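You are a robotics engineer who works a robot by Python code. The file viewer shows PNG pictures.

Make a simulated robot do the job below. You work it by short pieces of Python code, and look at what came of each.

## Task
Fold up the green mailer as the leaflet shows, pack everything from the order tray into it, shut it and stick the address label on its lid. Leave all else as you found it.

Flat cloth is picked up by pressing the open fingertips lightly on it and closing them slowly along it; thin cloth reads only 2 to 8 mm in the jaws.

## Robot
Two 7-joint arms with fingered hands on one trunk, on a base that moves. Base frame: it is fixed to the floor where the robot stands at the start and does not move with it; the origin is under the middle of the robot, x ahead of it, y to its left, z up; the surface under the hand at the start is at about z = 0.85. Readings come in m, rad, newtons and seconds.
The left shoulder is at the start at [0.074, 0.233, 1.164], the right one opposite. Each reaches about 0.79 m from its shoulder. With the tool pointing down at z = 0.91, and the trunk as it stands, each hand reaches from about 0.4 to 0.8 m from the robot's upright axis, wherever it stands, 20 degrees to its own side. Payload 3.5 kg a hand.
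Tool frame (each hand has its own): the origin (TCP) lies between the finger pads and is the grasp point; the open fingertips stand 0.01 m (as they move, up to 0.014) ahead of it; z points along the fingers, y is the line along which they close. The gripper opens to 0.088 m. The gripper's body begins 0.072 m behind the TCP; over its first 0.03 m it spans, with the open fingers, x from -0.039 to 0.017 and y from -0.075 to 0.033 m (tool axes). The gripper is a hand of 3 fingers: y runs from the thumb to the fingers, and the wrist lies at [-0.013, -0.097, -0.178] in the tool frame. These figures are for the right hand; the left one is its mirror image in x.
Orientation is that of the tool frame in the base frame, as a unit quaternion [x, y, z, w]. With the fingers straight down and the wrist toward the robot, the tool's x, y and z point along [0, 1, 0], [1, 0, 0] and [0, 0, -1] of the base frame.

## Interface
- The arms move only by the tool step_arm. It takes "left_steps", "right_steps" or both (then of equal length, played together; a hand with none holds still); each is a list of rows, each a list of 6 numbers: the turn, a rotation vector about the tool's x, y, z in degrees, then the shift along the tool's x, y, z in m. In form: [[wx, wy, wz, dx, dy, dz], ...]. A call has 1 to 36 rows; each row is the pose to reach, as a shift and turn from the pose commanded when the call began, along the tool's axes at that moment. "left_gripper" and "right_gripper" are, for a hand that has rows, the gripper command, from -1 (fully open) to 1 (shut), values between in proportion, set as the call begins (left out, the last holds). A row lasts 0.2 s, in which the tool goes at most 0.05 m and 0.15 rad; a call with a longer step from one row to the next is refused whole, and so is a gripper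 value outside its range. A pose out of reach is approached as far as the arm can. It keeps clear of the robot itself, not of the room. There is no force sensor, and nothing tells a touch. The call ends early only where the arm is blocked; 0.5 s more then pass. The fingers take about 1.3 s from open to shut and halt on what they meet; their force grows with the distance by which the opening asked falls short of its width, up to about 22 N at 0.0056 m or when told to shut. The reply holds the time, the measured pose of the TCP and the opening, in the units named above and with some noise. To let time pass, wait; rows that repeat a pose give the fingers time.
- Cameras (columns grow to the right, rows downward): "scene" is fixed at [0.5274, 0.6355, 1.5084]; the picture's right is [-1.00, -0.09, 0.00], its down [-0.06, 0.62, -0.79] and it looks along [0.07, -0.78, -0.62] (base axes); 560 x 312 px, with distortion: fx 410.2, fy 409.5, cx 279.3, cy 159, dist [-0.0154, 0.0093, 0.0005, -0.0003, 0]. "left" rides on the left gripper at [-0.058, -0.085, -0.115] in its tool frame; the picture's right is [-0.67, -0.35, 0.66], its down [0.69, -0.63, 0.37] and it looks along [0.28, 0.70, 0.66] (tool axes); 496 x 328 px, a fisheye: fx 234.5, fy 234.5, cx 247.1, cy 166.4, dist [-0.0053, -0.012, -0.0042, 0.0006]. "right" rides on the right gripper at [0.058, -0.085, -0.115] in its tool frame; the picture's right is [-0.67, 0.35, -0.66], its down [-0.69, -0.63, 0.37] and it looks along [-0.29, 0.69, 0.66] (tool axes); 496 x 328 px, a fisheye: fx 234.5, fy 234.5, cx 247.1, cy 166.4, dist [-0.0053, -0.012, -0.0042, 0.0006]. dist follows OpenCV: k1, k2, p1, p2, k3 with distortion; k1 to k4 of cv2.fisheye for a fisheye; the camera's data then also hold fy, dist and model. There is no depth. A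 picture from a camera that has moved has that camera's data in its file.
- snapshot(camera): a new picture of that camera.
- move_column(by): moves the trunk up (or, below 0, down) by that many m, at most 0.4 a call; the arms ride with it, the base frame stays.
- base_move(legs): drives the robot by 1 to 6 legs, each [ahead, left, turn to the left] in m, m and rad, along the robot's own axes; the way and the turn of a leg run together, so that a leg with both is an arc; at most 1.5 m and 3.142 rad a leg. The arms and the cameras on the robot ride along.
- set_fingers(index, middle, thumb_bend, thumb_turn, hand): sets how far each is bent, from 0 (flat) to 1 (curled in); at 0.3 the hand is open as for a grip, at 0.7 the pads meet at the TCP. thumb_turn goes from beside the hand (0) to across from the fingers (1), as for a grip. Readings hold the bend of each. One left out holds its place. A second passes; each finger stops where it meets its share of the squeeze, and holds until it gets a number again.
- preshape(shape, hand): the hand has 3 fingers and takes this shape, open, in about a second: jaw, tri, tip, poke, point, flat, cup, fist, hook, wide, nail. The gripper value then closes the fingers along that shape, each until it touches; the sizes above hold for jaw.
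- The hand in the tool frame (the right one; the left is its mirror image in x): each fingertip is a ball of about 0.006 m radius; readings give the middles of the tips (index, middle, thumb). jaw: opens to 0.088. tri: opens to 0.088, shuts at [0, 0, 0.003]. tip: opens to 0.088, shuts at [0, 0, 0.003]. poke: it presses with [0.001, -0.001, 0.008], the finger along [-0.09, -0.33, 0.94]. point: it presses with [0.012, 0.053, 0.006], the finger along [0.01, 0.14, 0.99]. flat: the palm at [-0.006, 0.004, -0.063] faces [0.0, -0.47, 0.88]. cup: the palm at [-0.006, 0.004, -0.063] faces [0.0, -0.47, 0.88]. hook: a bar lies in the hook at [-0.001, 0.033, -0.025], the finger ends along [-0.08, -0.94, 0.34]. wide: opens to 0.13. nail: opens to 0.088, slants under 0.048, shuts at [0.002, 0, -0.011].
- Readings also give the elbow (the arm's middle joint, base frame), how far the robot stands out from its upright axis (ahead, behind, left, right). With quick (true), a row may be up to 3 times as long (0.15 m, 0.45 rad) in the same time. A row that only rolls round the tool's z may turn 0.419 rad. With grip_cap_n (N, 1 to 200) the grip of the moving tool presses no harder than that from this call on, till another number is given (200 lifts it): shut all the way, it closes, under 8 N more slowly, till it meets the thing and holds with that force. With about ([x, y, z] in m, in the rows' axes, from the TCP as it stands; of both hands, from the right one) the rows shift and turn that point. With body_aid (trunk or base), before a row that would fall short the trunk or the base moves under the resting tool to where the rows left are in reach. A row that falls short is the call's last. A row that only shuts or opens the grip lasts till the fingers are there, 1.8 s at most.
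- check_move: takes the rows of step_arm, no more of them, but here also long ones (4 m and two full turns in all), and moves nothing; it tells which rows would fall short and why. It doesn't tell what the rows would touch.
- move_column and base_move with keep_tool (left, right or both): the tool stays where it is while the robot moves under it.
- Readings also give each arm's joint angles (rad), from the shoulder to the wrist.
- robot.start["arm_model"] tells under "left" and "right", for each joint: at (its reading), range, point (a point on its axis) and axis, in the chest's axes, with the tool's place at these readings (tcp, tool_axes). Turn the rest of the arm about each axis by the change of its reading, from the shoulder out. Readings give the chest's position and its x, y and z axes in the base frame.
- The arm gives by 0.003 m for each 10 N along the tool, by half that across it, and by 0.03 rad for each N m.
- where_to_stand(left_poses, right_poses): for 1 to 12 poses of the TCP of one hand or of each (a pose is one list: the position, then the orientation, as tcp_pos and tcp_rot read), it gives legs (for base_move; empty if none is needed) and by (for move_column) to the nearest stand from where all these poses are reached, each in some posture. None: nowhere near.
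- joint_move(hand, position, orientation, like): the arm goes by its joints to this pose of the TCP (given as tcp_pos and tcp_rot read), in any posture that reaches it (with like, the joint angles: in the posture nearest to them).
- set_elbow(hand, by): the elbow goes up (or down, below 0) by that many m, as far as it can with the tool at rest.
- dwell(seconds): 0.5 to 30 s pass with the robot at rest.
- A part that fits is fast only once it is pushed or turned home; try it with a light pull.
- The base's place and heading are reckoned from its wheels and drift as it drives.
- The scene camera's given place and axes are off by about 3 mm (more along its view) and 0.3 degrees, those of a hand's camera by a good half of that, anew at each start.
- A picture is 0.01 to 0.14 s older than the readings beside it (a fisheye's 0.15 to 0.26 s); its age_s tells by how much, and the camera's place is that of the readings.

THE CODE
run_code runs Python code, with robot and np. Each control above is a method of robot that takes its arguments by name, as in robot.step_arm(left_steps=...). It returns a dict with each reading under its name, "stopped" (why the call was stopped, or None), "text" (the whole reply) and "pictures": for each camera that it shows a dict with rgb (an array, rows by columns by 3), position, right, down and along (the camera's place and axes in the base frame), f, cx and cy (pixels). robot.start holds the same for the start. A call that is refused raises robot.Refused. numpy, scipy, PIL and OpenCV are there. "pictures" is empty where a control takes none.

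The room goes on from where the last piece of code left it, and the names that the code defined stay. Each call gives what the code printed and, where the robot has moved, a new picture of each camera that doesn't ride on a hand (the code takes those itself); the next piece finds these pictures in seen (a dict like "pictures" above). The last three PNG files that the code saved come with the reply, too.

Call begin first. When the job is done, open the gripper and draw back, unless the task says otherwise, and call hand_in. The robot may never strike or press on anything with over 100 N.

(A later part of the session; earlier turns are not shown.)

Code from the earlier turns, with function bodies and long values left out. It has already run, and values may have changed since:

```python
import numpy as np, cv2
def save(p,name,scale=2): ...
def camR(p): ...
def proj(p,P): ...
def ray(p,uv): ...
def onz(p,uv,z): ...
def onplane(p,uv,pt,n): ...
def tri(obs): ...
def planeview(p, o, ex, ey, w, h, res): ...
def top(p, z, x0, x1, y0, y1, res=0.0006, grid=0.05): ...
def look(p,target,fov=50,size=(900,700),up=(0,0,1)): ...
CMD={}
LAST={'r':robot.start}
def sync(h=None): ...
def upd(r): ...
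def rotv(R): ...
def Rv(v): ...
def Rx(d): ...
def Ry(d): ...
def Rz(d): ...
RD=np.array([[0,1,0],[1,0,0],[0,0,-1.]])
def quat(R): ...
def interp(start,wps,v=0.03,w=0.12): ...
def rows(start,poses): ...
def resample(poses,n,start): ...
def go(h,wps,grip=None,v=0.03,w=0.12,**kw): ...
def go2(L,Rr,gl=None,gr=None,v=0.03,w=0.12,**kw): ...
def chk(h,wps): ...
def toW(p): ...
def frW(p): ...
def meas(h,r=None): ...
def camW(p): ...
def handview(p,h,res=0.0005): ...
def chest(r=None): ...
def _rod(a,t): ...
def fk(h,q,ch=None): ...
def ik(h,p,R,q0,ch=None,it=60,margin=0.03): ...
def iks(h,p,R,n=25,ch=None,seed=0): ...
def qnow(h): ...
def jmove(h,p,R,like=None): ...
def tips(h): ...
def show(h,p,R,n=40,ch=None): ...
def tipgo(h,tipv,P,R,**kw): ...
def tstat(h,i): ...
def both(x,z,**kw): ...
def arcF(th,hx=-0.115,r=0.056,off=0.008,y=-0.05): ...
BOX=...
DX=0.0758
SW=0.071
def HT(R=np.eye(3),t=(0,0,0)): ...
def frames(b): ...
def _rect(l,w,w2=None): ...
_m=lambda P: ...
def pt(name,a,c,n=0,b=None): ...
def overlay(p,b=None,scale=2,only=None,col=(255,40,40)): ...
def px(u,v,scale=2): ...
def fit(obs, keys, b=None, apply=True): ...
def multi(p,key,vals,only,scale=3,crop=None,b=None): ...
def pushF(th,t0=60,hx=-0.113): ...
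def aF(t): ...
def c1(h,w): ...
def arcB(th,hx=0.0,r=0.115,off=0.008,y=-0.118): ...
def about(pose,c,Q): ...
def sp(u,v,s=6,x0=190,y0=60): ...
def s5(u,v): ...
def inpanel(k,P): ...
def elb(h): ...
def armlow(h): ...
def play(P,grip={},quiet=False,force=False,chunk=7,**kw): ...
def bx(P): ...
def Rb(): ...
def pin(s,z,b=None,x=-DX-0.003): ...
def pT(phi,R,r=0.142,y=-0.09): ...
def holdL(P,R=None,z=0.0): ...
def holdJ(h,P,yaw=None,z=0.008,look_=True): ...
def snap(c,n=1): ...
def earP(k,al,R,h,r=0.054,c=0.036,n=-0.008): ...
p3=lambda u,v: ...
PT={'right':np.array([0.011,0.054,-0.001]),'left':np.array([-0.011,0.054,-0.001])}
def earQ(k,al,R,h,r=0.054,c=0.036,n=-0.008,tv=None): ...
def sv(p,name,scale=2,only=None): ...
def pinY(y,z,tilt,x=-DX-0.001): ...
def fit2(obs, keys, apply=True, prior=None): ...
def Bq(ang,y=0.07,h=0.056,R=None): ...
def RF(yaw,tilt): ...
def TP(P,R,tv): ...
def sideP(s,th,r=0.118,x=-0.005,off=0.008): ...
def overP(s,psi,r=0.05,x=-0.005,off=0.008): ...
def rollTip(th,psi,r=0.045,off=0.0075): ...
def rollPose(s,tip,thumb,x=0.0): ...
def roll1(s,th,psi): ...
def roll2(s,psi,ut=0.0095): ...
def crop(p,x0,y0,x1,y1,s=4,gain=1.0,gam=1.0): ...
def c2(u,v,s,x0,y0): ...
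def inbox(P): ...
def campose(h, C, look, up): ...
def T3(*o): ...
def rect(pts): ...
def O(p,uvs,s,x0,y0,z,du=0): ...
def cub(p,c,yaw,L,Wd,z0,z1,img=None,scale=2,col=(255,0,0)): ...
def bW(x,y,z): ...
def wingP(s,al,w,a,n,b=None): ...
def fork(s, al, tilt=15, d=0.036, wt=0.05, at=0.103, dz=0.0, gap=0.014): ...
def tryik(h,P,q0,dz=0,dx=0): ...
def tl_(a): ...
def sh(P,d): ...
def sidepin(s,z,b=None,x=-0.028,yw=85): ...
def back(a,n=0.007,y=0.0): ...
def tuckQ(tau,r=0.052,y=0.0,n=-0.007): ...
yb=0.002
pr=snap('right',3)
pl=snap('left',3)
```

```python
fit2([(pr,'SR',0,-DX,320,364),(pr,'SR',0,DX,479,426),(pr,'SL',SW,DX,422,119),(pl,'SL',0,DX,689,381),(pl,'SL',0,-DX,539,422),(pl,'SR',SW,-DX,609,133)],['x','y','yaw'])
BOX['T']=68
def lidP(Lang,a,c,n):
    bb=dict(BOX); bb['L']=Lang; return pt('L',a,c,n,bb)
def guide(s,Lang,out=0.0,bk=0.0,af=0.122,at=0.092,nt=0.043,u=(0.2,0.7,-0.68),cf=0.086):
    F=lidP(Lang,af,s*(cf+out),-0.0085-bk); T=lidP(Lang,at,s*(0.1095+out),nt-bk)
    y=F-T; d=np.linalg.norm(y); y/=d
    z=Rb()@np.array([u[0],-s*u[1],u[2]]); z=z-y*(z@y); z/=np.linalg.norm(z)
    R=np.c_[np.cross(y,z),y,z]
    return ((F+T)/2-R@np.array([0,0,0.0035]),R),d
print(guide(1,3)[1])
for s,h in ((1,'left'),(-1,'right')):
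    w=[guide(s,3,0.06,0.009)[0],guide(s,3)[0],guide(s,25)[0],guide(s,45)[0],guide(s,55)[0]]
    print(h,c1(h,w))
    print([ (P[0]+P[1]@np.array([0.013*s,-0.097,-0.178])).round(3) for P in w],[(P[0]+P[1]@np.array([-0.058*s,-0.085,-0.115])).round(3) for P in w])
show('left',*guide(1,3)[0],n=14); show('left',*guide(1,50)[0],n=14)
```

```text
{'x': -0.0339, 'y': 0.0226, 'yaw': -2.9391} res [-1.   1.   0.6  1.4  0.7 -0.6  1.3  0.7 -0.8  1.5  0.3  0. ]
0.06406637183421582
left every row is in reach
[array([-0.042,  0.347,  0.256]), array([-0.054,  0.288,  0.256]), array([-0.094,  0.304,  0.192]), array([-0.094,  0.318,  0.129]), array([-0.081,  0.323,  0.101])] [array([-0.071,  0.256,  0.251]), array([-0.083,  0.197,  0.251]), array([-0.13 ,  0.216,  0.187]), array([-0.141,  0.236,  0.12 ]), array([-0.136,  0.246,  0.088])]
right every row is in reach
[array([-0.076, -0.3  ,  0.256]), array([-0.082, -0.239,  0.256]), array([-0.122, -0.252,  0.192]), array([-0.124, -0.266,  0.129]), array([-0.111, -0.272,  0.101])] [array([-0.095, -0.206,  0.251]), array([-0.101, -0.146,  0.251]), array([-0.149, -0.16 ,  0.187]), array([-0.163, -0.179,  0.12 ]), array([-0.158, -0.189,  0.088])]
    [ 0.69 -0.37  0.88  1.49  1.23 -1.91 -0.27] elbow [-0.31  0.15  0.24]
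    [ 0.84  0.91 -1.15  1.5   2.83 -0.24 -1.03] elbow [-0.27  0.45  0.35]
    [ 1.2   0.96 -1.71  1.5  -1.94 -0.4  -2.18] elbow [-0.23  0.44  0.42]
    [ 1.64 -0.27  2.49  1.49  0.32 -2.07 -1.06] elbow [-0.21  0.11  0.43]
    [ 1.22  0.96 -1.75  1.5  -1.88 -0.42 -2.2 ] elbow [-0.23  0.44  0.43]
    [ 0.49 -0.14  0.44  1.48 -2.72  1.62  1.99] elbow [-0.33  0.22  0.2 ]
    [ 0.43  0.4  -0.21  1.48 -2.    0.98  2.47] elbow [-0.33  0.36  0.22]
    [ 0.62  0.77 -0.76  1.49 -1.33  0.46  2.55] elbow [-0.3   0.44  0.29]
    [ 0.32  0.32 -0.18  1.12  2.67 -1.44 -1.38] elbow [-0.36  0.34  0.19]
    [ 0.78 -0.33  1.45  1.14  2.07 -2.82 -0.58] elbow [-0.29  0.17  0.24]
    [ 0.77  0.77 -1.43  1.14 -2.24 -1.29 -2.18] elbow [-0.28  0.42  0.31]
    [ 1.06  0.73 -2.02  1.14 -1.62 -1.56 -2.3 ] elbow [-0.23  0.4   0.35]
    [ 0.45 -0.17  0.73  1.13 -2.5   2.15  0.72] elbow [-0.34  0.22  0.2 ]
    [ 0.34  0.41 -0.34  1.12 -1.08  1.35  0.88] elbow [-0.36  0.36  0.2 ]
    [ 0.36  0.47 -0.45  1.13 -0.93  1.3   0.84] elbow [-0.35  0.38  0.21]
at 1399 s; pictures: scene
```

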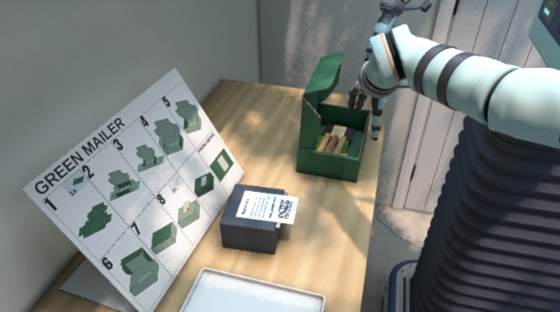

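```python
U=(0.2,0.57,-0.8)
def G(s,Lang,out=0.0,bk=0.0,**k): return guide(s,Lang,out,bk,u=U,**k)[0]
d=guide(1,3)[1]; gg=1-2*(d-0.012)/0.088; print(d,gg)
for s,h in ((1,'left'),(-1,'right')):
    print(h,c1(h,[G(s,3,0.09,0.009),G(s,3,0.052,0.009),G(s,3),G(s,25),G(s,45),G(s,55)]))
go2([G(1,3,0.09,0.009),G(1,3,0.052,0.009)],[G(-1,3,0.09,0.009),G(-1,3,0.052,0.009)],gl=gg,gr=gg,v=0.02,grip_cap_n=10)
for h in ('left','right'): print([inpanel('L',t).round(3).tolist() for t in tips(h)])
pr=snap('right',3); sv(pr,'r.png',only=['WR','WL','L','T','B','F','SR','SL'])
pl=snap('left',3); sv(pl,'l.png',only=['WL','WR','L','T','B','F','SL','SR'])
```

```text
0.06406637183421582 -0.18332663259581428
left every row is in reach
right every row is in reach
left at [0.04  0.174 0.18 ] err [-1.1  3.1 -0.2] deg [-0.1  0.1 -0.2] w 0.052 elb [-0.3   0.47  0.33] q [ 0.7  0.9 -0.9  1.6  2.1 -0.3 -0.4]
right at [ 0.024 -0.133  0.182] err [-2.  -0.4  1.8] deg [ 0.  -0.3 -0. ] w 0.0531 elb [-0.29 -0.44  0.39] q [ 0.9  1.1 -1.3  1.7  2.1  0.1 -0.4]
[[0.124, 0.137, -0.013], [0.119, 0.148, -0.021], [0.092, 0.165, 0.035]]
[[0.125, -0.135, -0.012], [0.121, -0.146, -0.021], [0.095, -0.163, 0.036]]
at 1406 s; pictures: scene, r.png, l.png
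```

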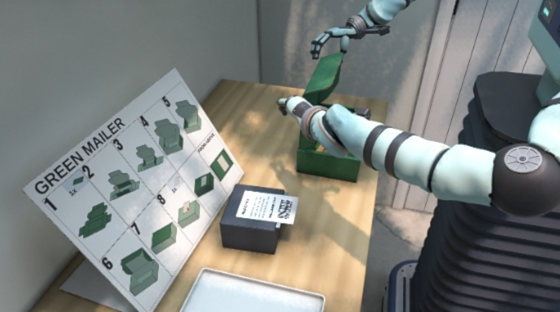

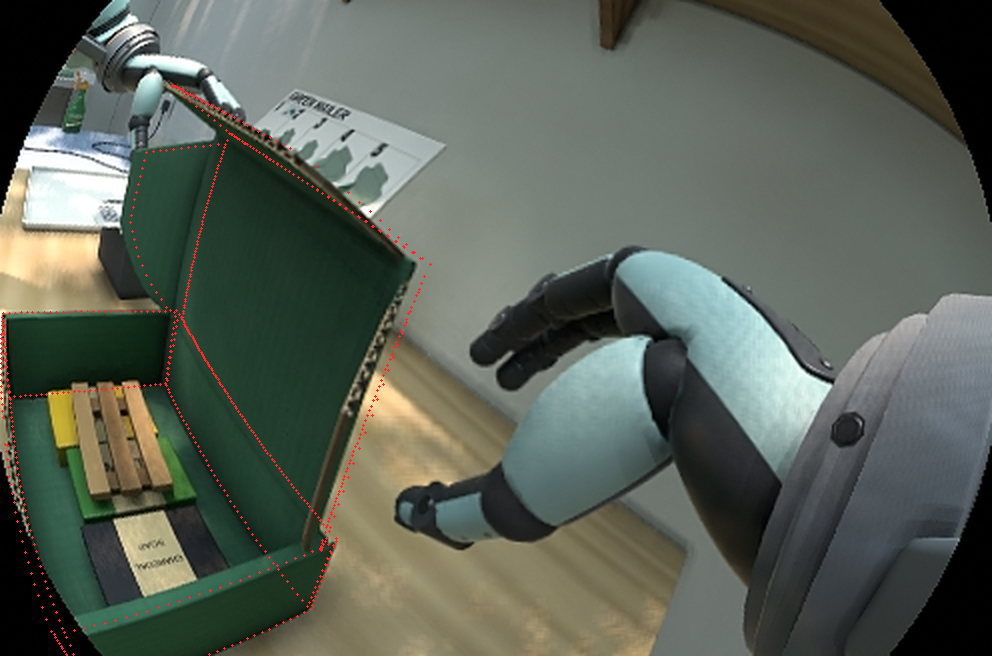

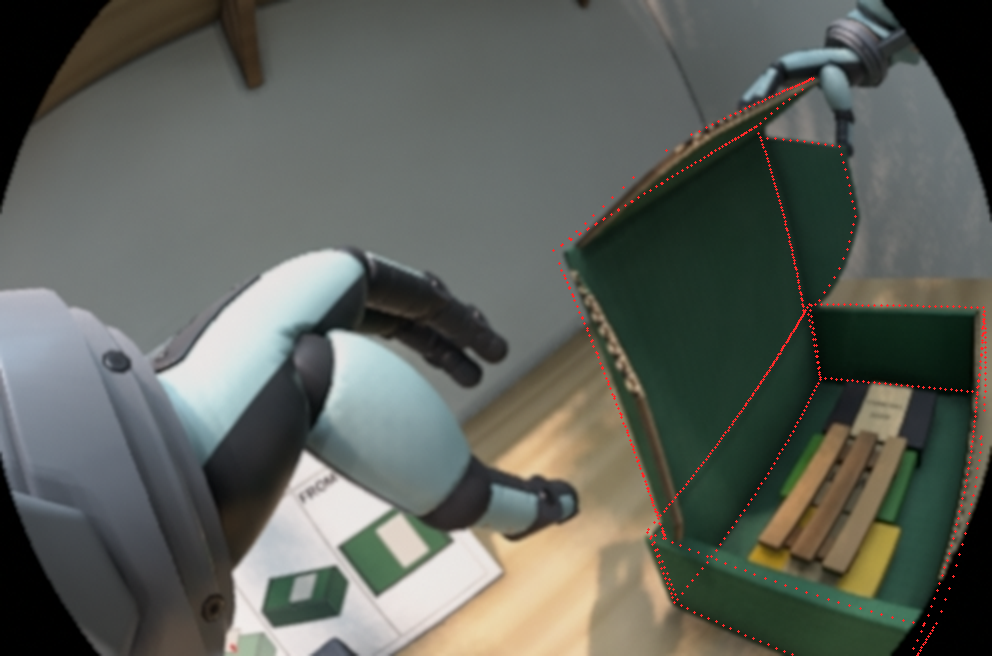

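```python
seq=[(0.035,0.009),(0.02,0.008),(0.008,0.006),(-0.001,0.003)]
go2([G(1,3,*q) for q in seq],[G(-1,3,*q) for q in seq],v=0.008)
for h in ('left','right'): print([inpanel('L',t).round(3).tolist() for t in tips(h)])
BOX['WL']=92;BOX['WR']=92
pr=snap('right',3); sv(pr,'r.png',only=['WR','WL','L','T','B','F','SR','SL'])
pl=snap('left',3); sv(pl,'l.png',only=['WL','WR','L','T','B','F','SL','SR'])
```

```text
left at [0.034 0.119 0.18 ] err [ 1.7  0.6 -0.3] deg [-0.1  0.2 -0.2] w 0.0519 elb [-0.26  0.46  0.39] q [ 1.   1.  -1.4  1.6  1.8  0.  -0.1]
right at [ 0.02  -0.081  0.183] err [-2.2 -2.   2.8] deg [-0.1 -0.3  0.2] w 0.0524 elb [-0.25 -0.42  0.42] q [ 1.1  1.  -1.6  1.7  2.2  0.3 -0.5]
[[0.124, 0.082, -0.01], [0.118, 0.092, -0.018], [0.092, 0.112, 0.039]]
[[0.126, -0.083, -0.006], [0.122, -0.094, -0.015], [0.095, -0.113, 0.042]]
at 1409 s; pictures: scene, r.png, l.png
```

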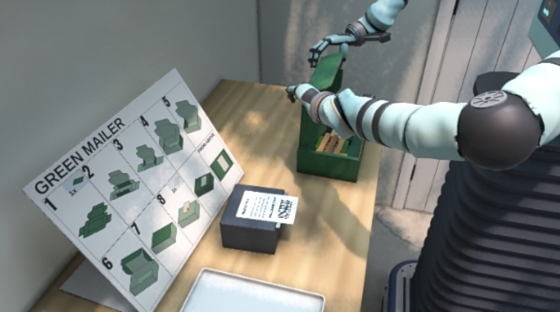

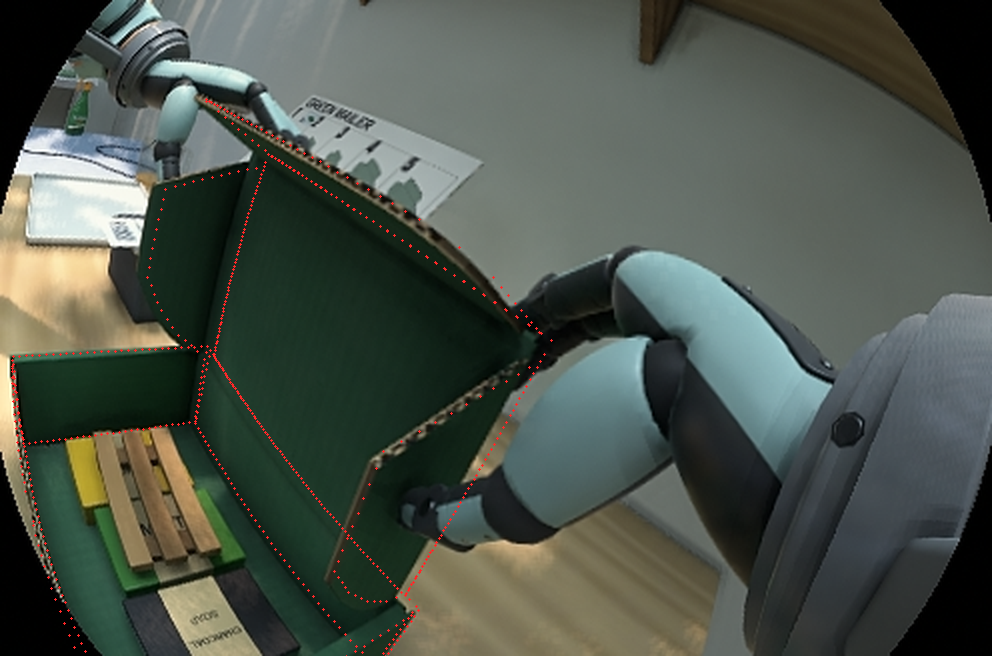

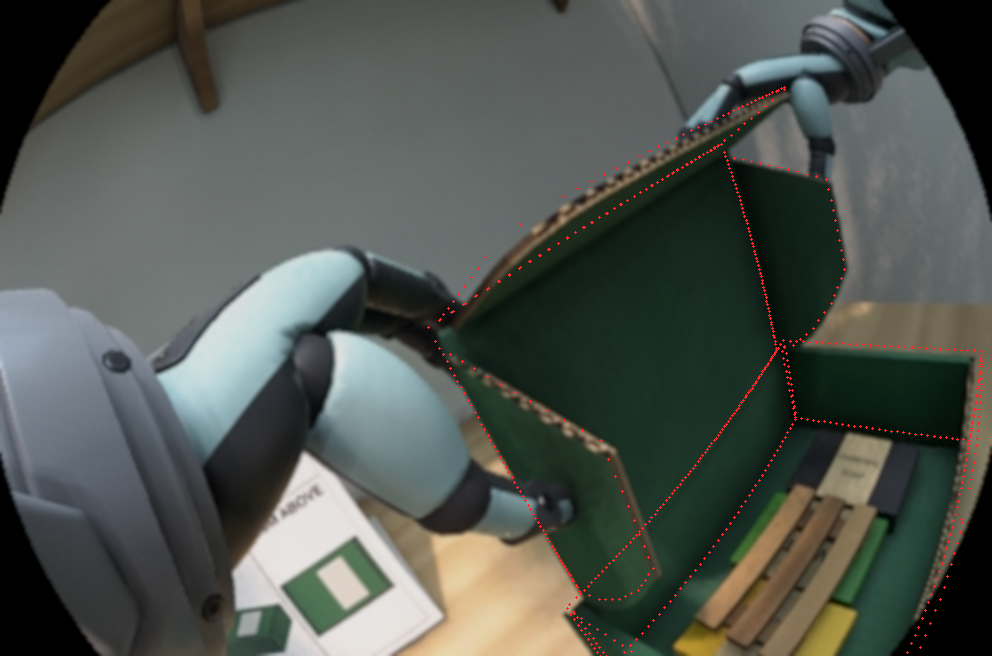

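```python
Ls=(9,15,21,28)
go2([G(1,a,-0.002,0.003) for a in Ls],[G(-1,a,-0.002,0.003) for a in Ls],v=0.008)
BOX['L']=28
for h in ('left','right'): print([inpanel('L',t).round(3).tolist() for t in tips(h)])
pr=snap('right',3); sv(pr,'r.png',only=['WR','WL','L','T','B','F','SR','SL'])
pl=snap('left',3); sv(pl,'l.png',only=['WL','WR','L','T','B','F','SL','SR'])
```

```text
left at [-0.011  0.122  0.163] err [0.7 2.1 0.3] deg [-0.2  0.3 -0.2] w 0.053 elb [-0.38  0.39  0.2 ] q [ 0.3  0.5 -0.4  1.5  2.2 -0.7 -1.1]
right at [-0.025 -0.078  0.166] err [-3.5 -1.6  3.4] deg [-0.2 -0.2  0.1] w 0.0513 elb [-0.31 -0.43  0.33] q [ 0.7  1.  -1.3  1.7  1.1  0.5 -0.1]
[[0.125, 0.083, -0.009], [0.117, 0.092, -0.017], [0.091, 0.11, 0.041]]
[[0.128, -0.083, -0.004], [0.121, -0.092, -0.013], [0.097, -0.109, 0.041]]
at 1411 s; pictures: scene, r.png, l.png
```

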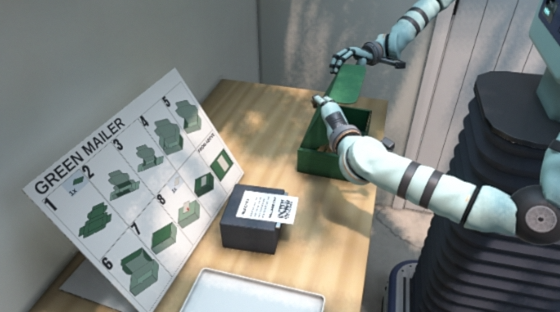

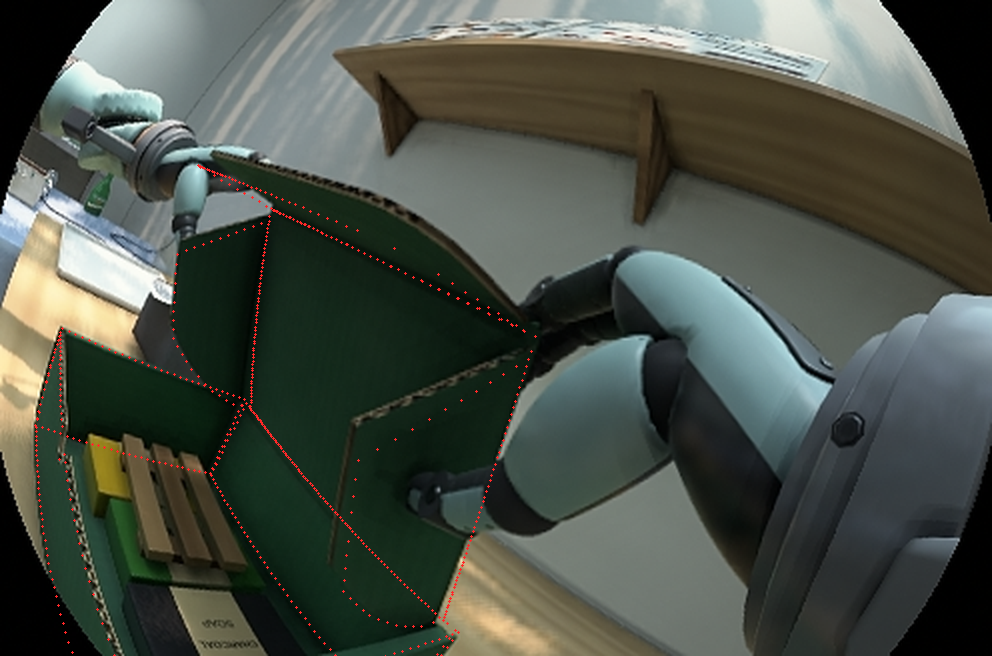

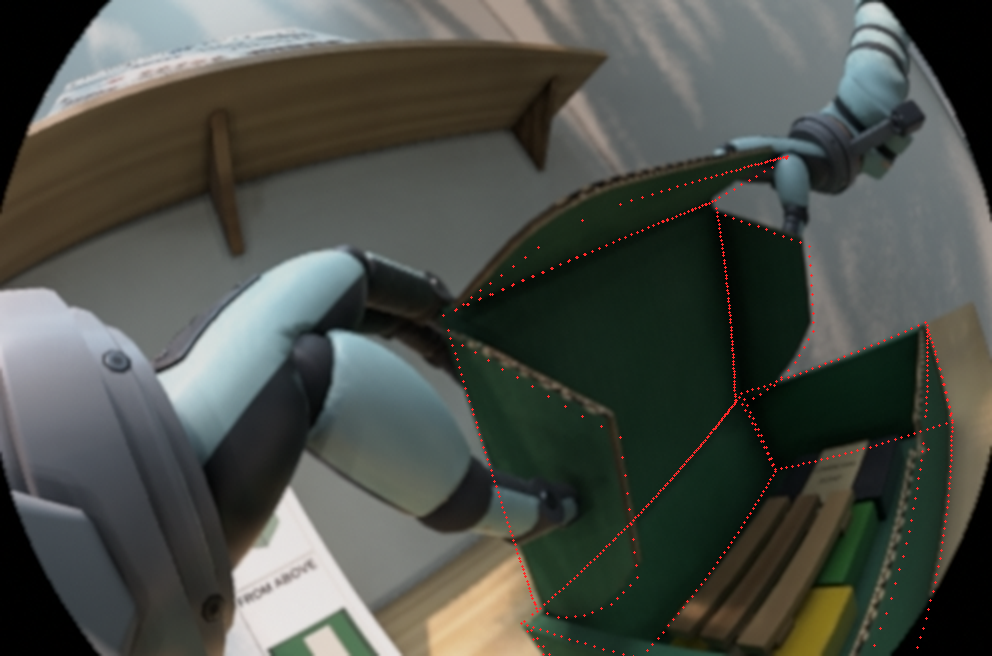

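```python
save(multi(pl,'T',[48,58,68],['T'],scale=2),'l.png',1)
save(multi(pr,'T',[48,58,68],['T'],scale=2),'r.png',1)
ps=snap('scene',3); save(crop(ps,520,60,860,380,5),'s.png',1)
```

```text
at 1411 s; pictures: l.png, r.png, s.png
```

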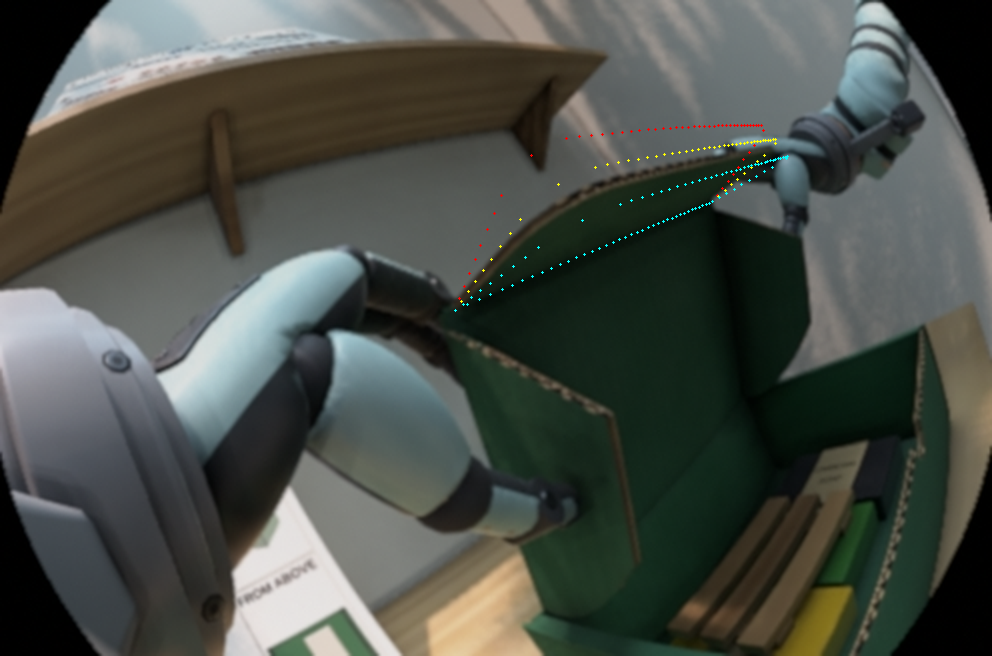

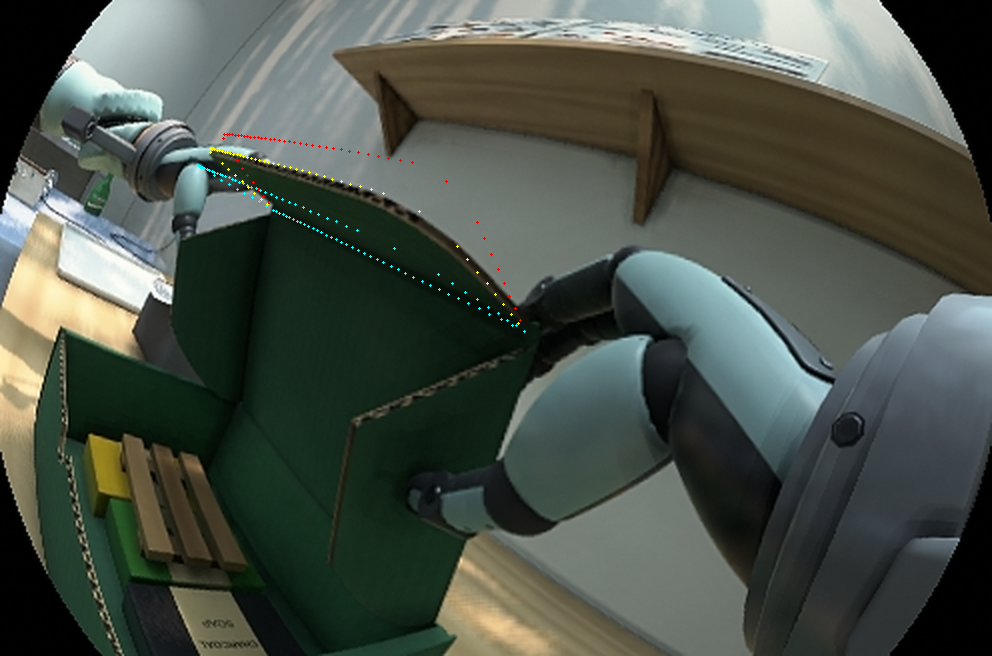

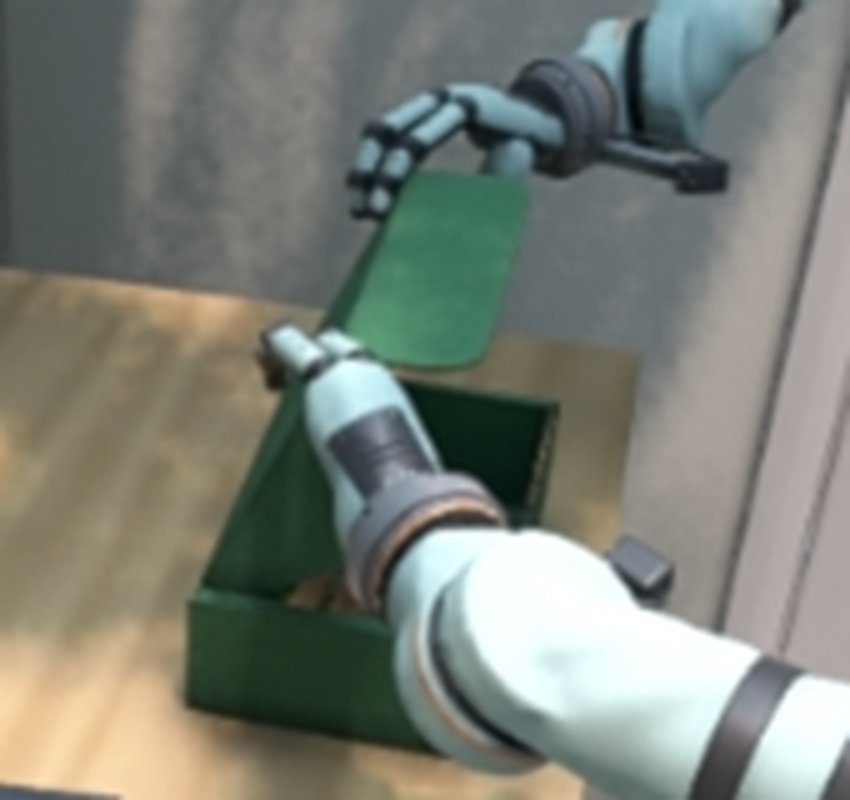

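```python
BOX['T']=62
Ls=(34,40,46,52)
go2([G(1,a,-0.001,0.003) for a in Ls],[G(-1,a,0.0,0.004) for a in Ls],v=0.008)
BOX['L']=52
for h in ('left','right'): print([inpanel('L',t).round(3).tolist() for t in tips(h)])
pr=snap('right',3); sv(pr,'r.png',only=['WR','WL','L','T','B','F','SR','SL'])
pl=snap('left',3); sv(pl,'l.png',only=['WL','WR','L','T','B','F','SL','SR'])
```

```text
left at [-0.044  0.124  0.13 ] err [-0.8  0.9  0.7] deg [0.3 0.2 0.2] w 0.0533 elb [-0.37  0.34  0.19] q [ 0.3  0.3 -0.1  1.2  2.6 -1.4 -1.4]
right at [-0.054 -0.079  0.132] err [-2.1 -1.3  1.6] deg [-0.1 -0.1  0.3] w 0.0428 elb [-0.29 -0.4   0.31] q [ 0.8  0.8 -1.5  1.3  0.4  1.2  0. ]
[[0.127, 0.084, -0.009], [0.117, 0.089, -0.017], [0.093, 0.109, 0.041]]
[[0.126, -0.088, -0.006], [0.115, -0.092, -0.013], [0.097, -0.111, 0.035]]
at 1414 s; pictures: scene, r.png, l.png
```

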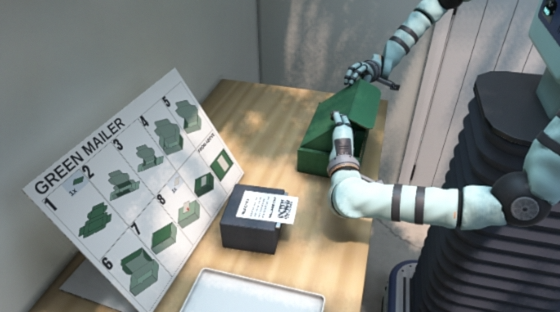

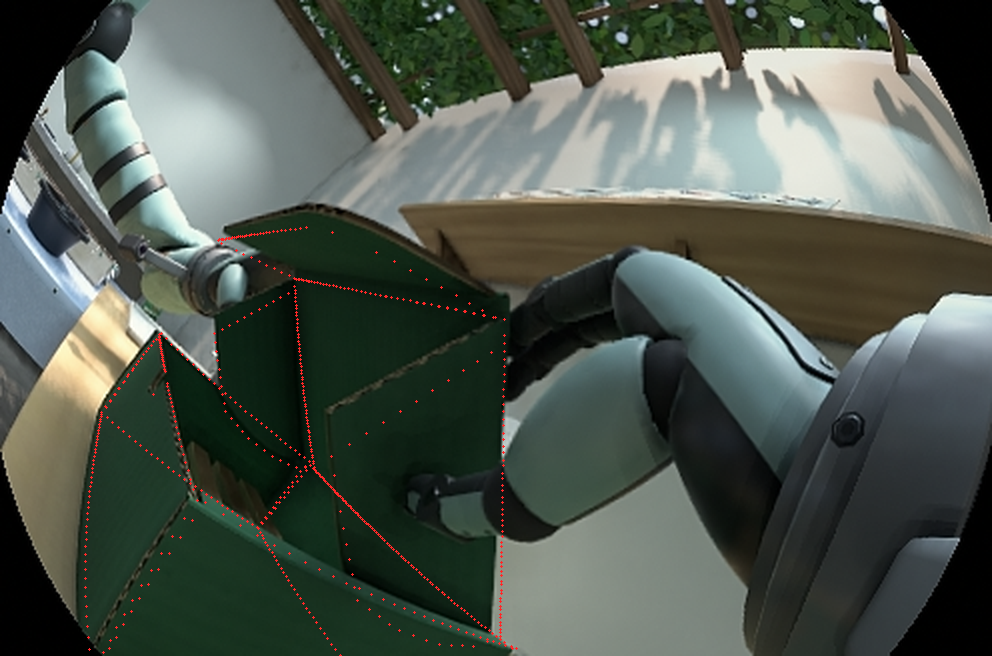

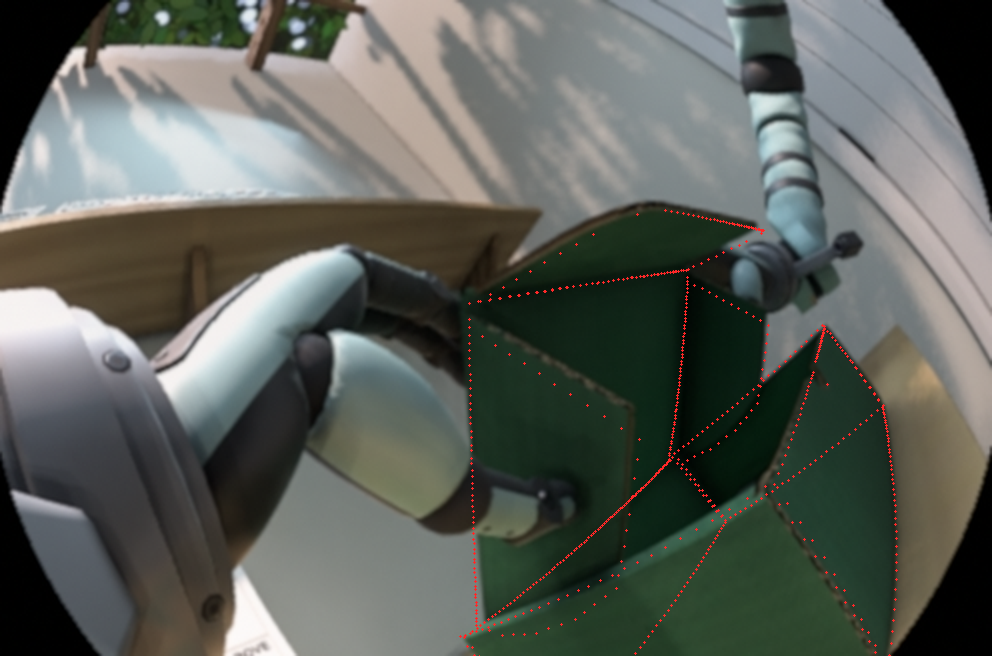

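```python
go2([G(1,52,0.012,0.003)],[G(-1,52,0.010,0.004)],v=0.005,quiet=True)
go2([G(1,52,0.012,0.016)],[G(-1,52,0.010,0.016)],v=0.005,quiet=True); upd(robot.dwell(seconds=1.5))
for h in ('left','right'): print([inpanel('L',t).round(3).tolist() for t in tips(h)])
pr=snap('right',3); sv(pr,'r.png',only=['WR','WL','L','T','B','F','SR','SL'])
pl=snap('left',3); sv(pl,'l.png',only=['WL','WR','L','T','B','F','SL','SR'])
```

```text
[[0.126, 0.097, -0.021], [0.116, 0.101, -0.028], [0.093, 0.123, 0.029]]
[[0.129, -0.096, -0.021], [0.119, -0.101, -0.029], [0.095, -0.122, 0.028]]
at 1418 s; pictures: scene, r.png, l.png
```

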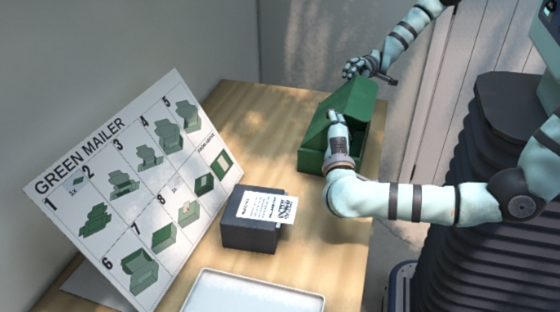

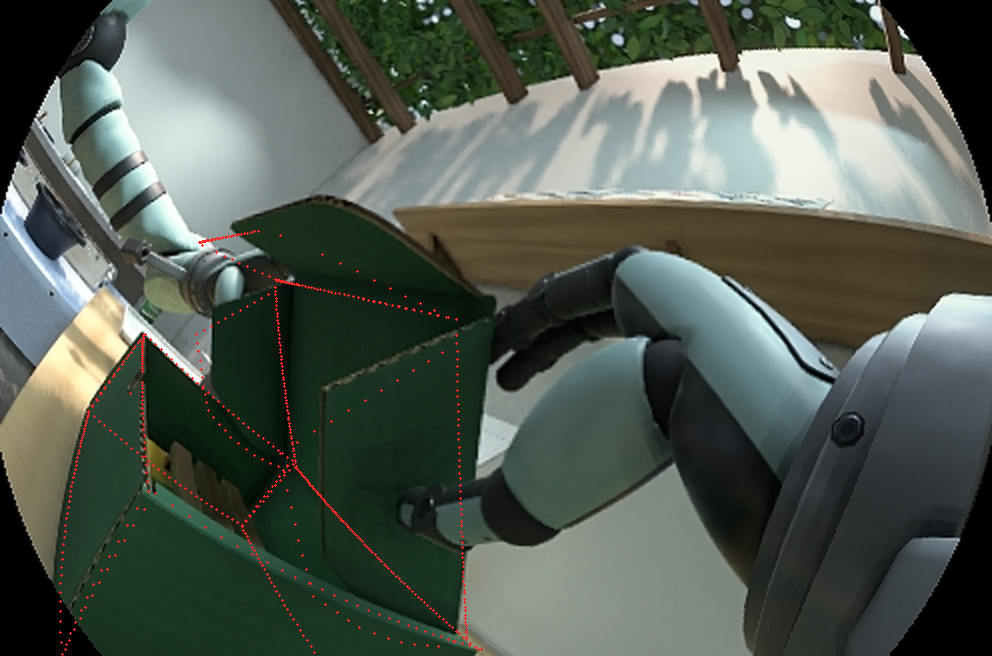

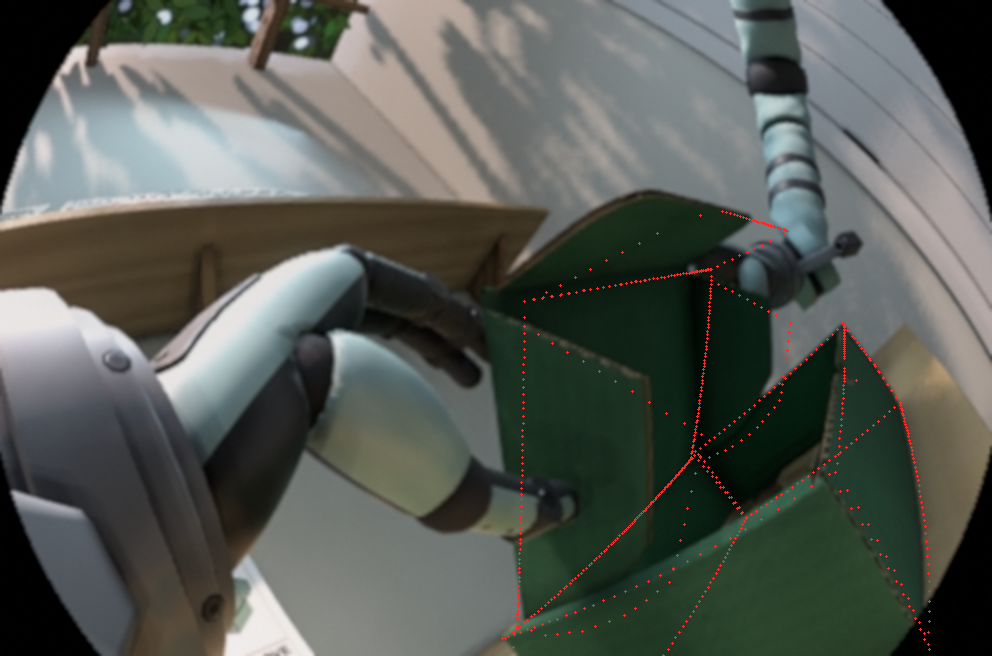

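```python
BOX['B']=90; 
def gam(g): return 90-g   # lid angle for an opening g with B=90
def idx_tool(h): return np.array(LAST['r'][h+'_fingertips'][0])
def holdlid(s,h,g,a=0.125,c=0.091,n=-0.007):
    R=CMD[h][1]; return (lidP(gam(g),a,s*c,n)-R@idx_tool(h),R)
print(idx_tool('left'),idx_tool('right'))
go2([holdlid(1,'left',g) for g in (42,36,31)],[holdlid(-1,'right',g) for g in (42,36,31)],v=0.006)
BOX['L']=gam(31)
for h in ('left','right'): print([inbox(t).round(3).tolist() for t in tips(h)])
P=CMD['left']
go('left',[sh(P,Rb()@[0.004,0.012,0.008]),sh(P,Rb()@[0.0,0.05,0.04]),(bW(-0.03,0.17,0.22),Rb()@Rz(-35)@Rx(-25)@RD)],v=0.015)
pr=snap('right',3); sv(pr,'r.png',only=['WR','WL','L','T','B','F','SR','SL'])
pl=snap('left',3); sv(pl,'l.png',only=['WL','WR','L','T','B','F','SL','SR'])
```

```text
[-0.004  0.032  0.003] [0.005 0.032 0.003]
left at [-0.057  0.131  0.113] err [1.  0.6 1. ] deg [0.3 0.2 0.1] w 0.0516 elb [-0.38  0.32  0.18] q [ 0.2  0.2 -0.   1.1  2.6 -1.5 -1.4]
right at [-0.071 -0.083  0.115] err [-2.6 -0.2  2.2] deg [ 0.  -0.1  0.3] w 0.0512 elb [-0.3 -0.4  0.3] q [ 0.7  0.8 -1.5  1.3  0.4  1.2 -0. ]
[[-0.027, 0.091, 0.141], [-0.014, 0.096, 0.14], [-0.034, 0.118, 0.082]]
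[[-0.03, -0.091, 0.142], [-0.018, -0.097, 0.142], [-0.036, -0.118, 0.082]]
left at [-0.055  0.195  0.221] err [-0.1  0.8  1.3] deg [-0.1  0.3  0.1] w 0.0516 elb [-0.32  0.48  0.32] q [ 0.6  0.9 -0.5  1.8  1.9 -1.3  0.5]
at 1425 s; pictures: scene, r.png, l.png
```

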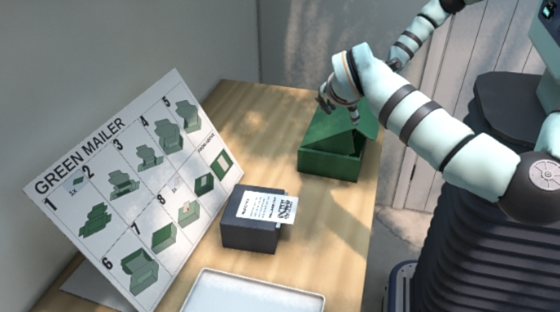

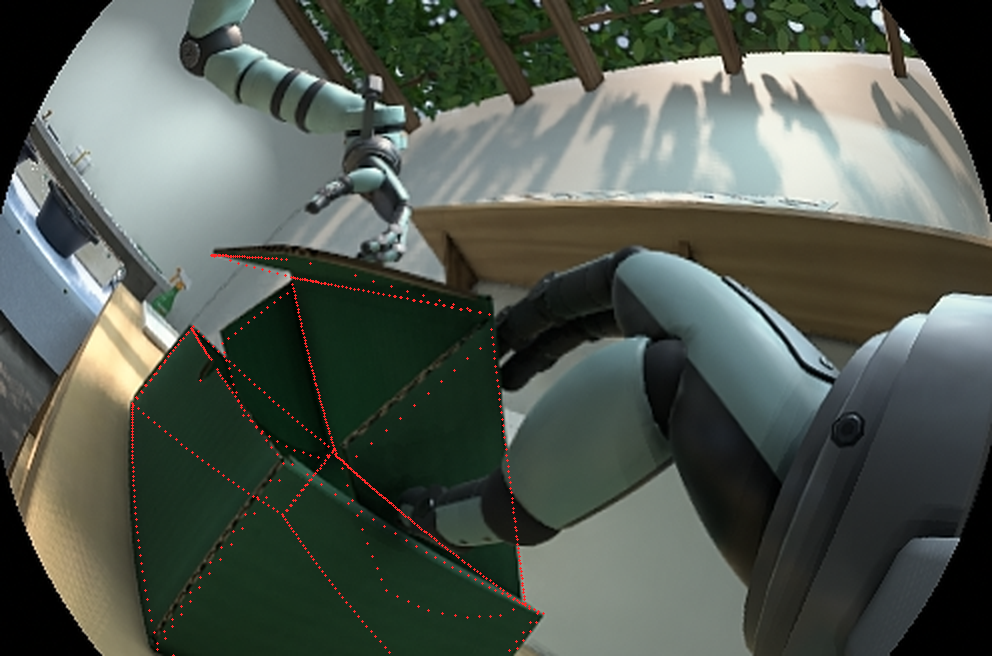

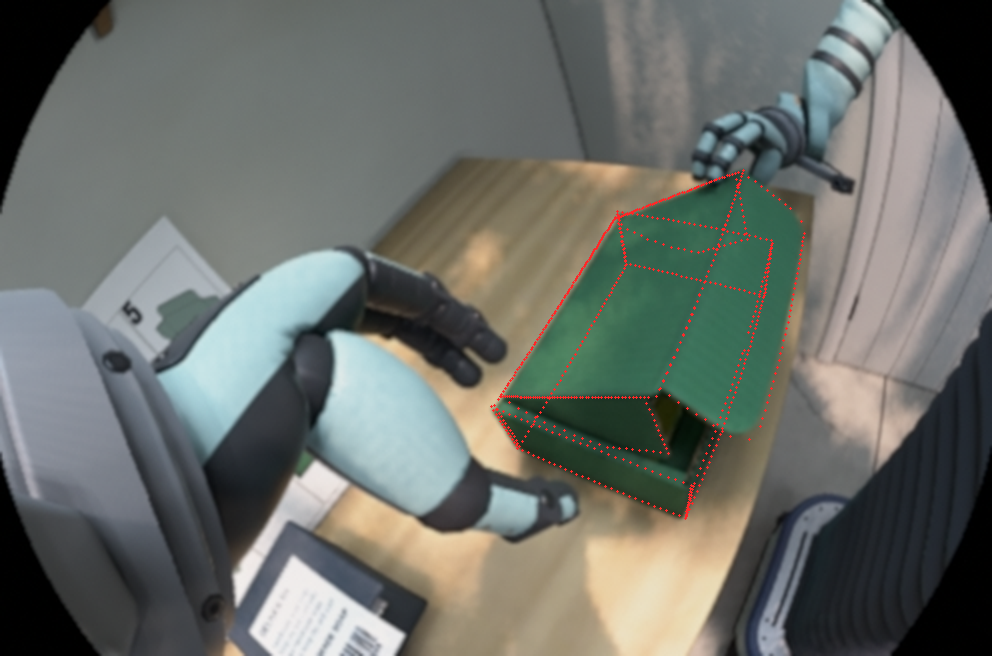

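```python
def tuckPinch(g,tau,c=0.01,af=0.118,r=0.042,up=0.0,side=12,s=1):
    bb=dict(BOX); bb['L']=gam(g); bb['T']=tau
    F=pt('L',af,c,-0.0085-up,bb); T=pt('T',r,c,-0.007-up,bb)
    y=F-T; d=np.linalg.norm(y); y/=d
    z=Rb()@np.array([0,-s*np.sin(np.radians(side)),-np.cos(np.radians(side))]); z=z-y*(z@y); z/=np.linalg.norm(z)
    R=np.c_[np.cross(y,z),y,z]
    return ((F+T)/2-R@np.array([0,0,0.0035]),R),float(1-2*(d-0.012)/0.088)
for q in ((31,56),(31,75),(31,90),(31,105),(24,105),(18,100)):
    P,g=tuckPinch(*q); print(q,inbox(P[0]).round(3),round(g,2),round(np.degrees(np.arcsin(P[1][2,1]))))
P0,g0=tuckPinch(31,56)
print(c1('left',[sh(P0,[0,0,0.05]),P0]+[tuckPinch(*q)[0] for q in ((31,75),(31,90),(31,105),(24,105),(18,100))]))
go('left',[sh(P0,[0,0.03,0.06]),sh(P0,[0,0,0.02])],grip=g0,v=0.02)
go('left',[P0],v=0.005)
print([inpanel('L',t).round(3).tolist() for t in tips('left')],inpanel('T',tips('left')[2]).round(3))
pr=snap('right',3); sv(pr,'r.png',only=['WR','WL','L','T','B','F','SR','SL'])
pl=snap('left',3); sv(pl,'l.png',only=['WL','WR','L','T','B','F','SL','SR'])
```

```text
(31, 56) [-0.056  0.011  0.139] -0.31 4
(31, 75) [-0.054  0.011  0.132] -0.22 15
(31, 90) [-0.05   0.011  0.128] -0.12 24
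(31, 105) [-0.046  0.011  0.125] -0.0 34
(24, 105) [-0.052  0.011  0.109] -0.0 41
(18, 100) [-0.057  0.011  0.096] -0.05 44
every row is in reach
left at [-0.09   0.037  0.161] err [-1.2  1.2  1.5] deg [ 0.1  0.2 -0.3] w 0.0566 elb [-0.28  0.36  0.26] q [ 0.7  0.5 -0.9  2.1  0.8 -1.8  1.8]
left at [-0.089  0.038  0.142] err [-0.1  2.1  2.2] deg [ 0.1  0.2 -0.3] w 0.0566 elb [-0.29  0.36  0.25] q [ 0.6  0.5 -1.   2.   0.7 -1.7  1.8]
[[0.12, 0.007, -0.012], [0.118, 0.02, -0.01], [0.178, 0.012, 0.029]] [ 0.04   0.012 -0.014]
at 1430 s; pictures: scene, r.png, l.png
```

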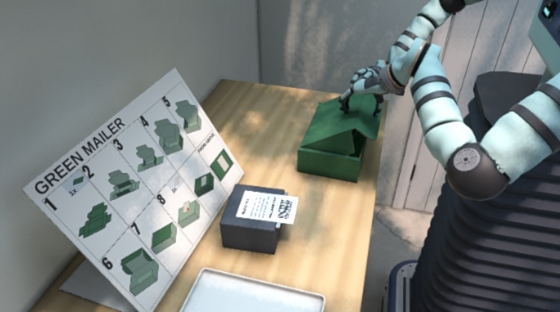

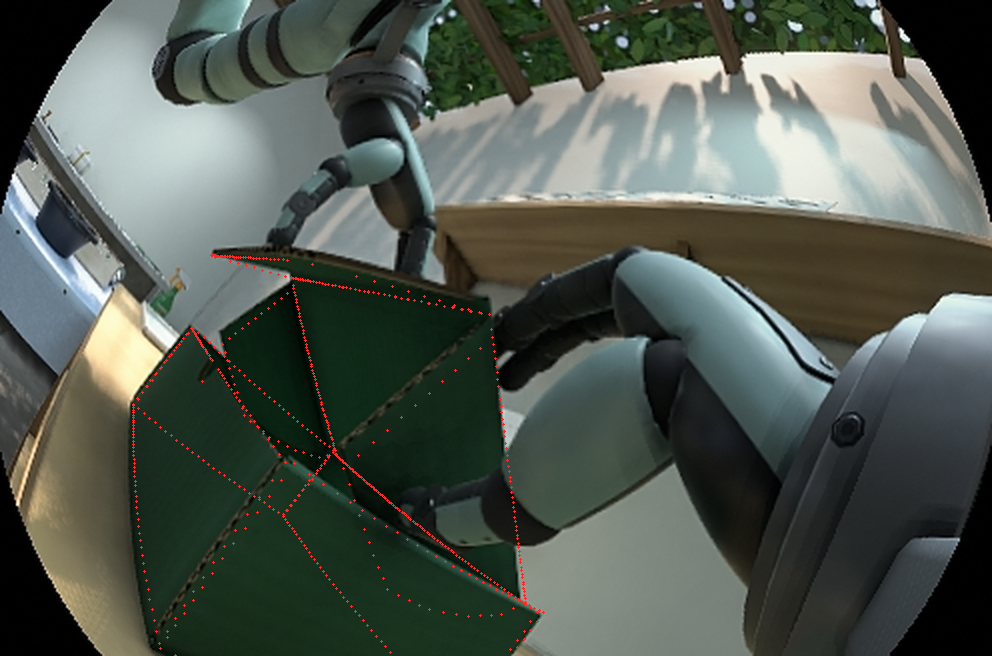

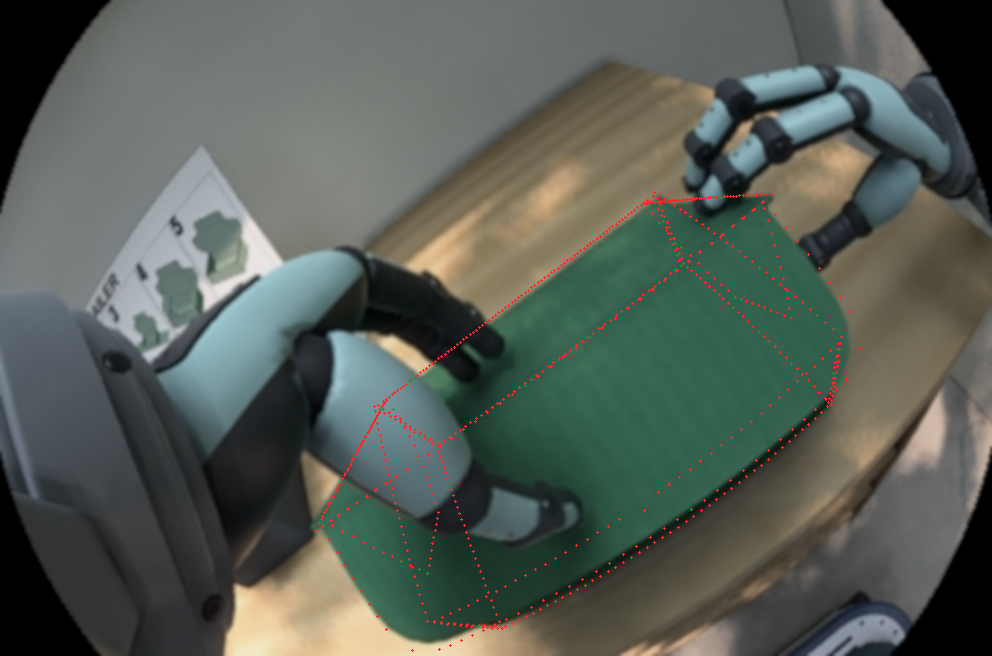

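```python
go('left',[sh(P0,[-0.001,0,-0.003])],v=0.005,quiet=True)
P=CMD['right']
go('right',[sh(P,Rb()@[0.004,-0.012,0.008]),sh(P,Rb()@[0.0,-0.06,0.05]),sh(P,Rb()@[0.0,-0.12,0.11])],v=0.015)
def block(yaw,pitch=0,z=0.045,gap=0.0,y=0.0):
    R=Rb()@Ry(-pitch)@Rz(yaw)@RD
    return (bx([DX+0.001+0.007+gap,y,z])-R@PT['right'],R)
print(chest()[0])
for yaw,pitch in ((75,0),(70,10),(60,10)):
    P=block(yaw,pitch); print(yaw,pitch,c1('right',[sh(P,[0.0,-0.12,0.12]),sh(P,[0.015,0,0.08]),P]))
    show('right',*P,n=10)
pr=snap('right',2); sv(pr,'r.png',only=['WR','WL','L','T','B','F','SR','SL'])
```

```text
right at [-0.076 -0.205  0.226] err [-1.5 -1.7  3.1] deg [ 0.  -0.2  0.1] w 0.0507 elb [-0.34 -0.48  0.4 ] q [ 0.8  1.3 -1.5  1.6  0.3  1.3  0.1]
[-0.526  0.021  0.46 ]
75 0 every row is in reach
    [ 1.23  0.41 -1.69  0.8   2.54 -0.69 -0.96] elbow [-0.19 -0.25  0.37]
    [ 1.47 -0.25  2.44  0.79 -0.78 -1.24 -1.62] elbow [-0.21 -0.1   0.39]
    [ 1.49  0.24 -2.52  0.79 -2.41 -0.65 -1.6 ] elbow [-0.18 -0.2   0.42]
    [ 0.82  0.12 -0.3   0.78 -2.58  1.35  1.69] elbow [-0.25 -0.21  0.27]
70 10 every row is in reach
    [ 1.57 -0.37  2.53  1.09 -0.52 -1.14 -1.97] elbow [-0.22 -0.06  0.4 ]
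    [ 1.38  0.47 -2.05  1.1   2.83 -0.15 -1.27] elbow [-0.18 -0.26  0.41]
    [ 0.65  0.17 -0.39  1.09 -2.63  1.16  1.91] elbow [-0.28 -0.24  0.23]
60 10 every row is in reach
    [ 0.61  0.25 -0.55  1.22 -2.66  1.02  2.3 ] elbow [-0.29 -0.26  0.23]
    [ 1.18  0.56 -1.69  1.23 -2.16  0.31 -2.97] elbow [-0.2  -0.3   0.37]
    [ 1.44  0.46 -2.16  1.23  2.83  0.11 -1.17] elbow [-0.18 -0.26  0.43]
at 1434 s; pictures: scene, r.png
```

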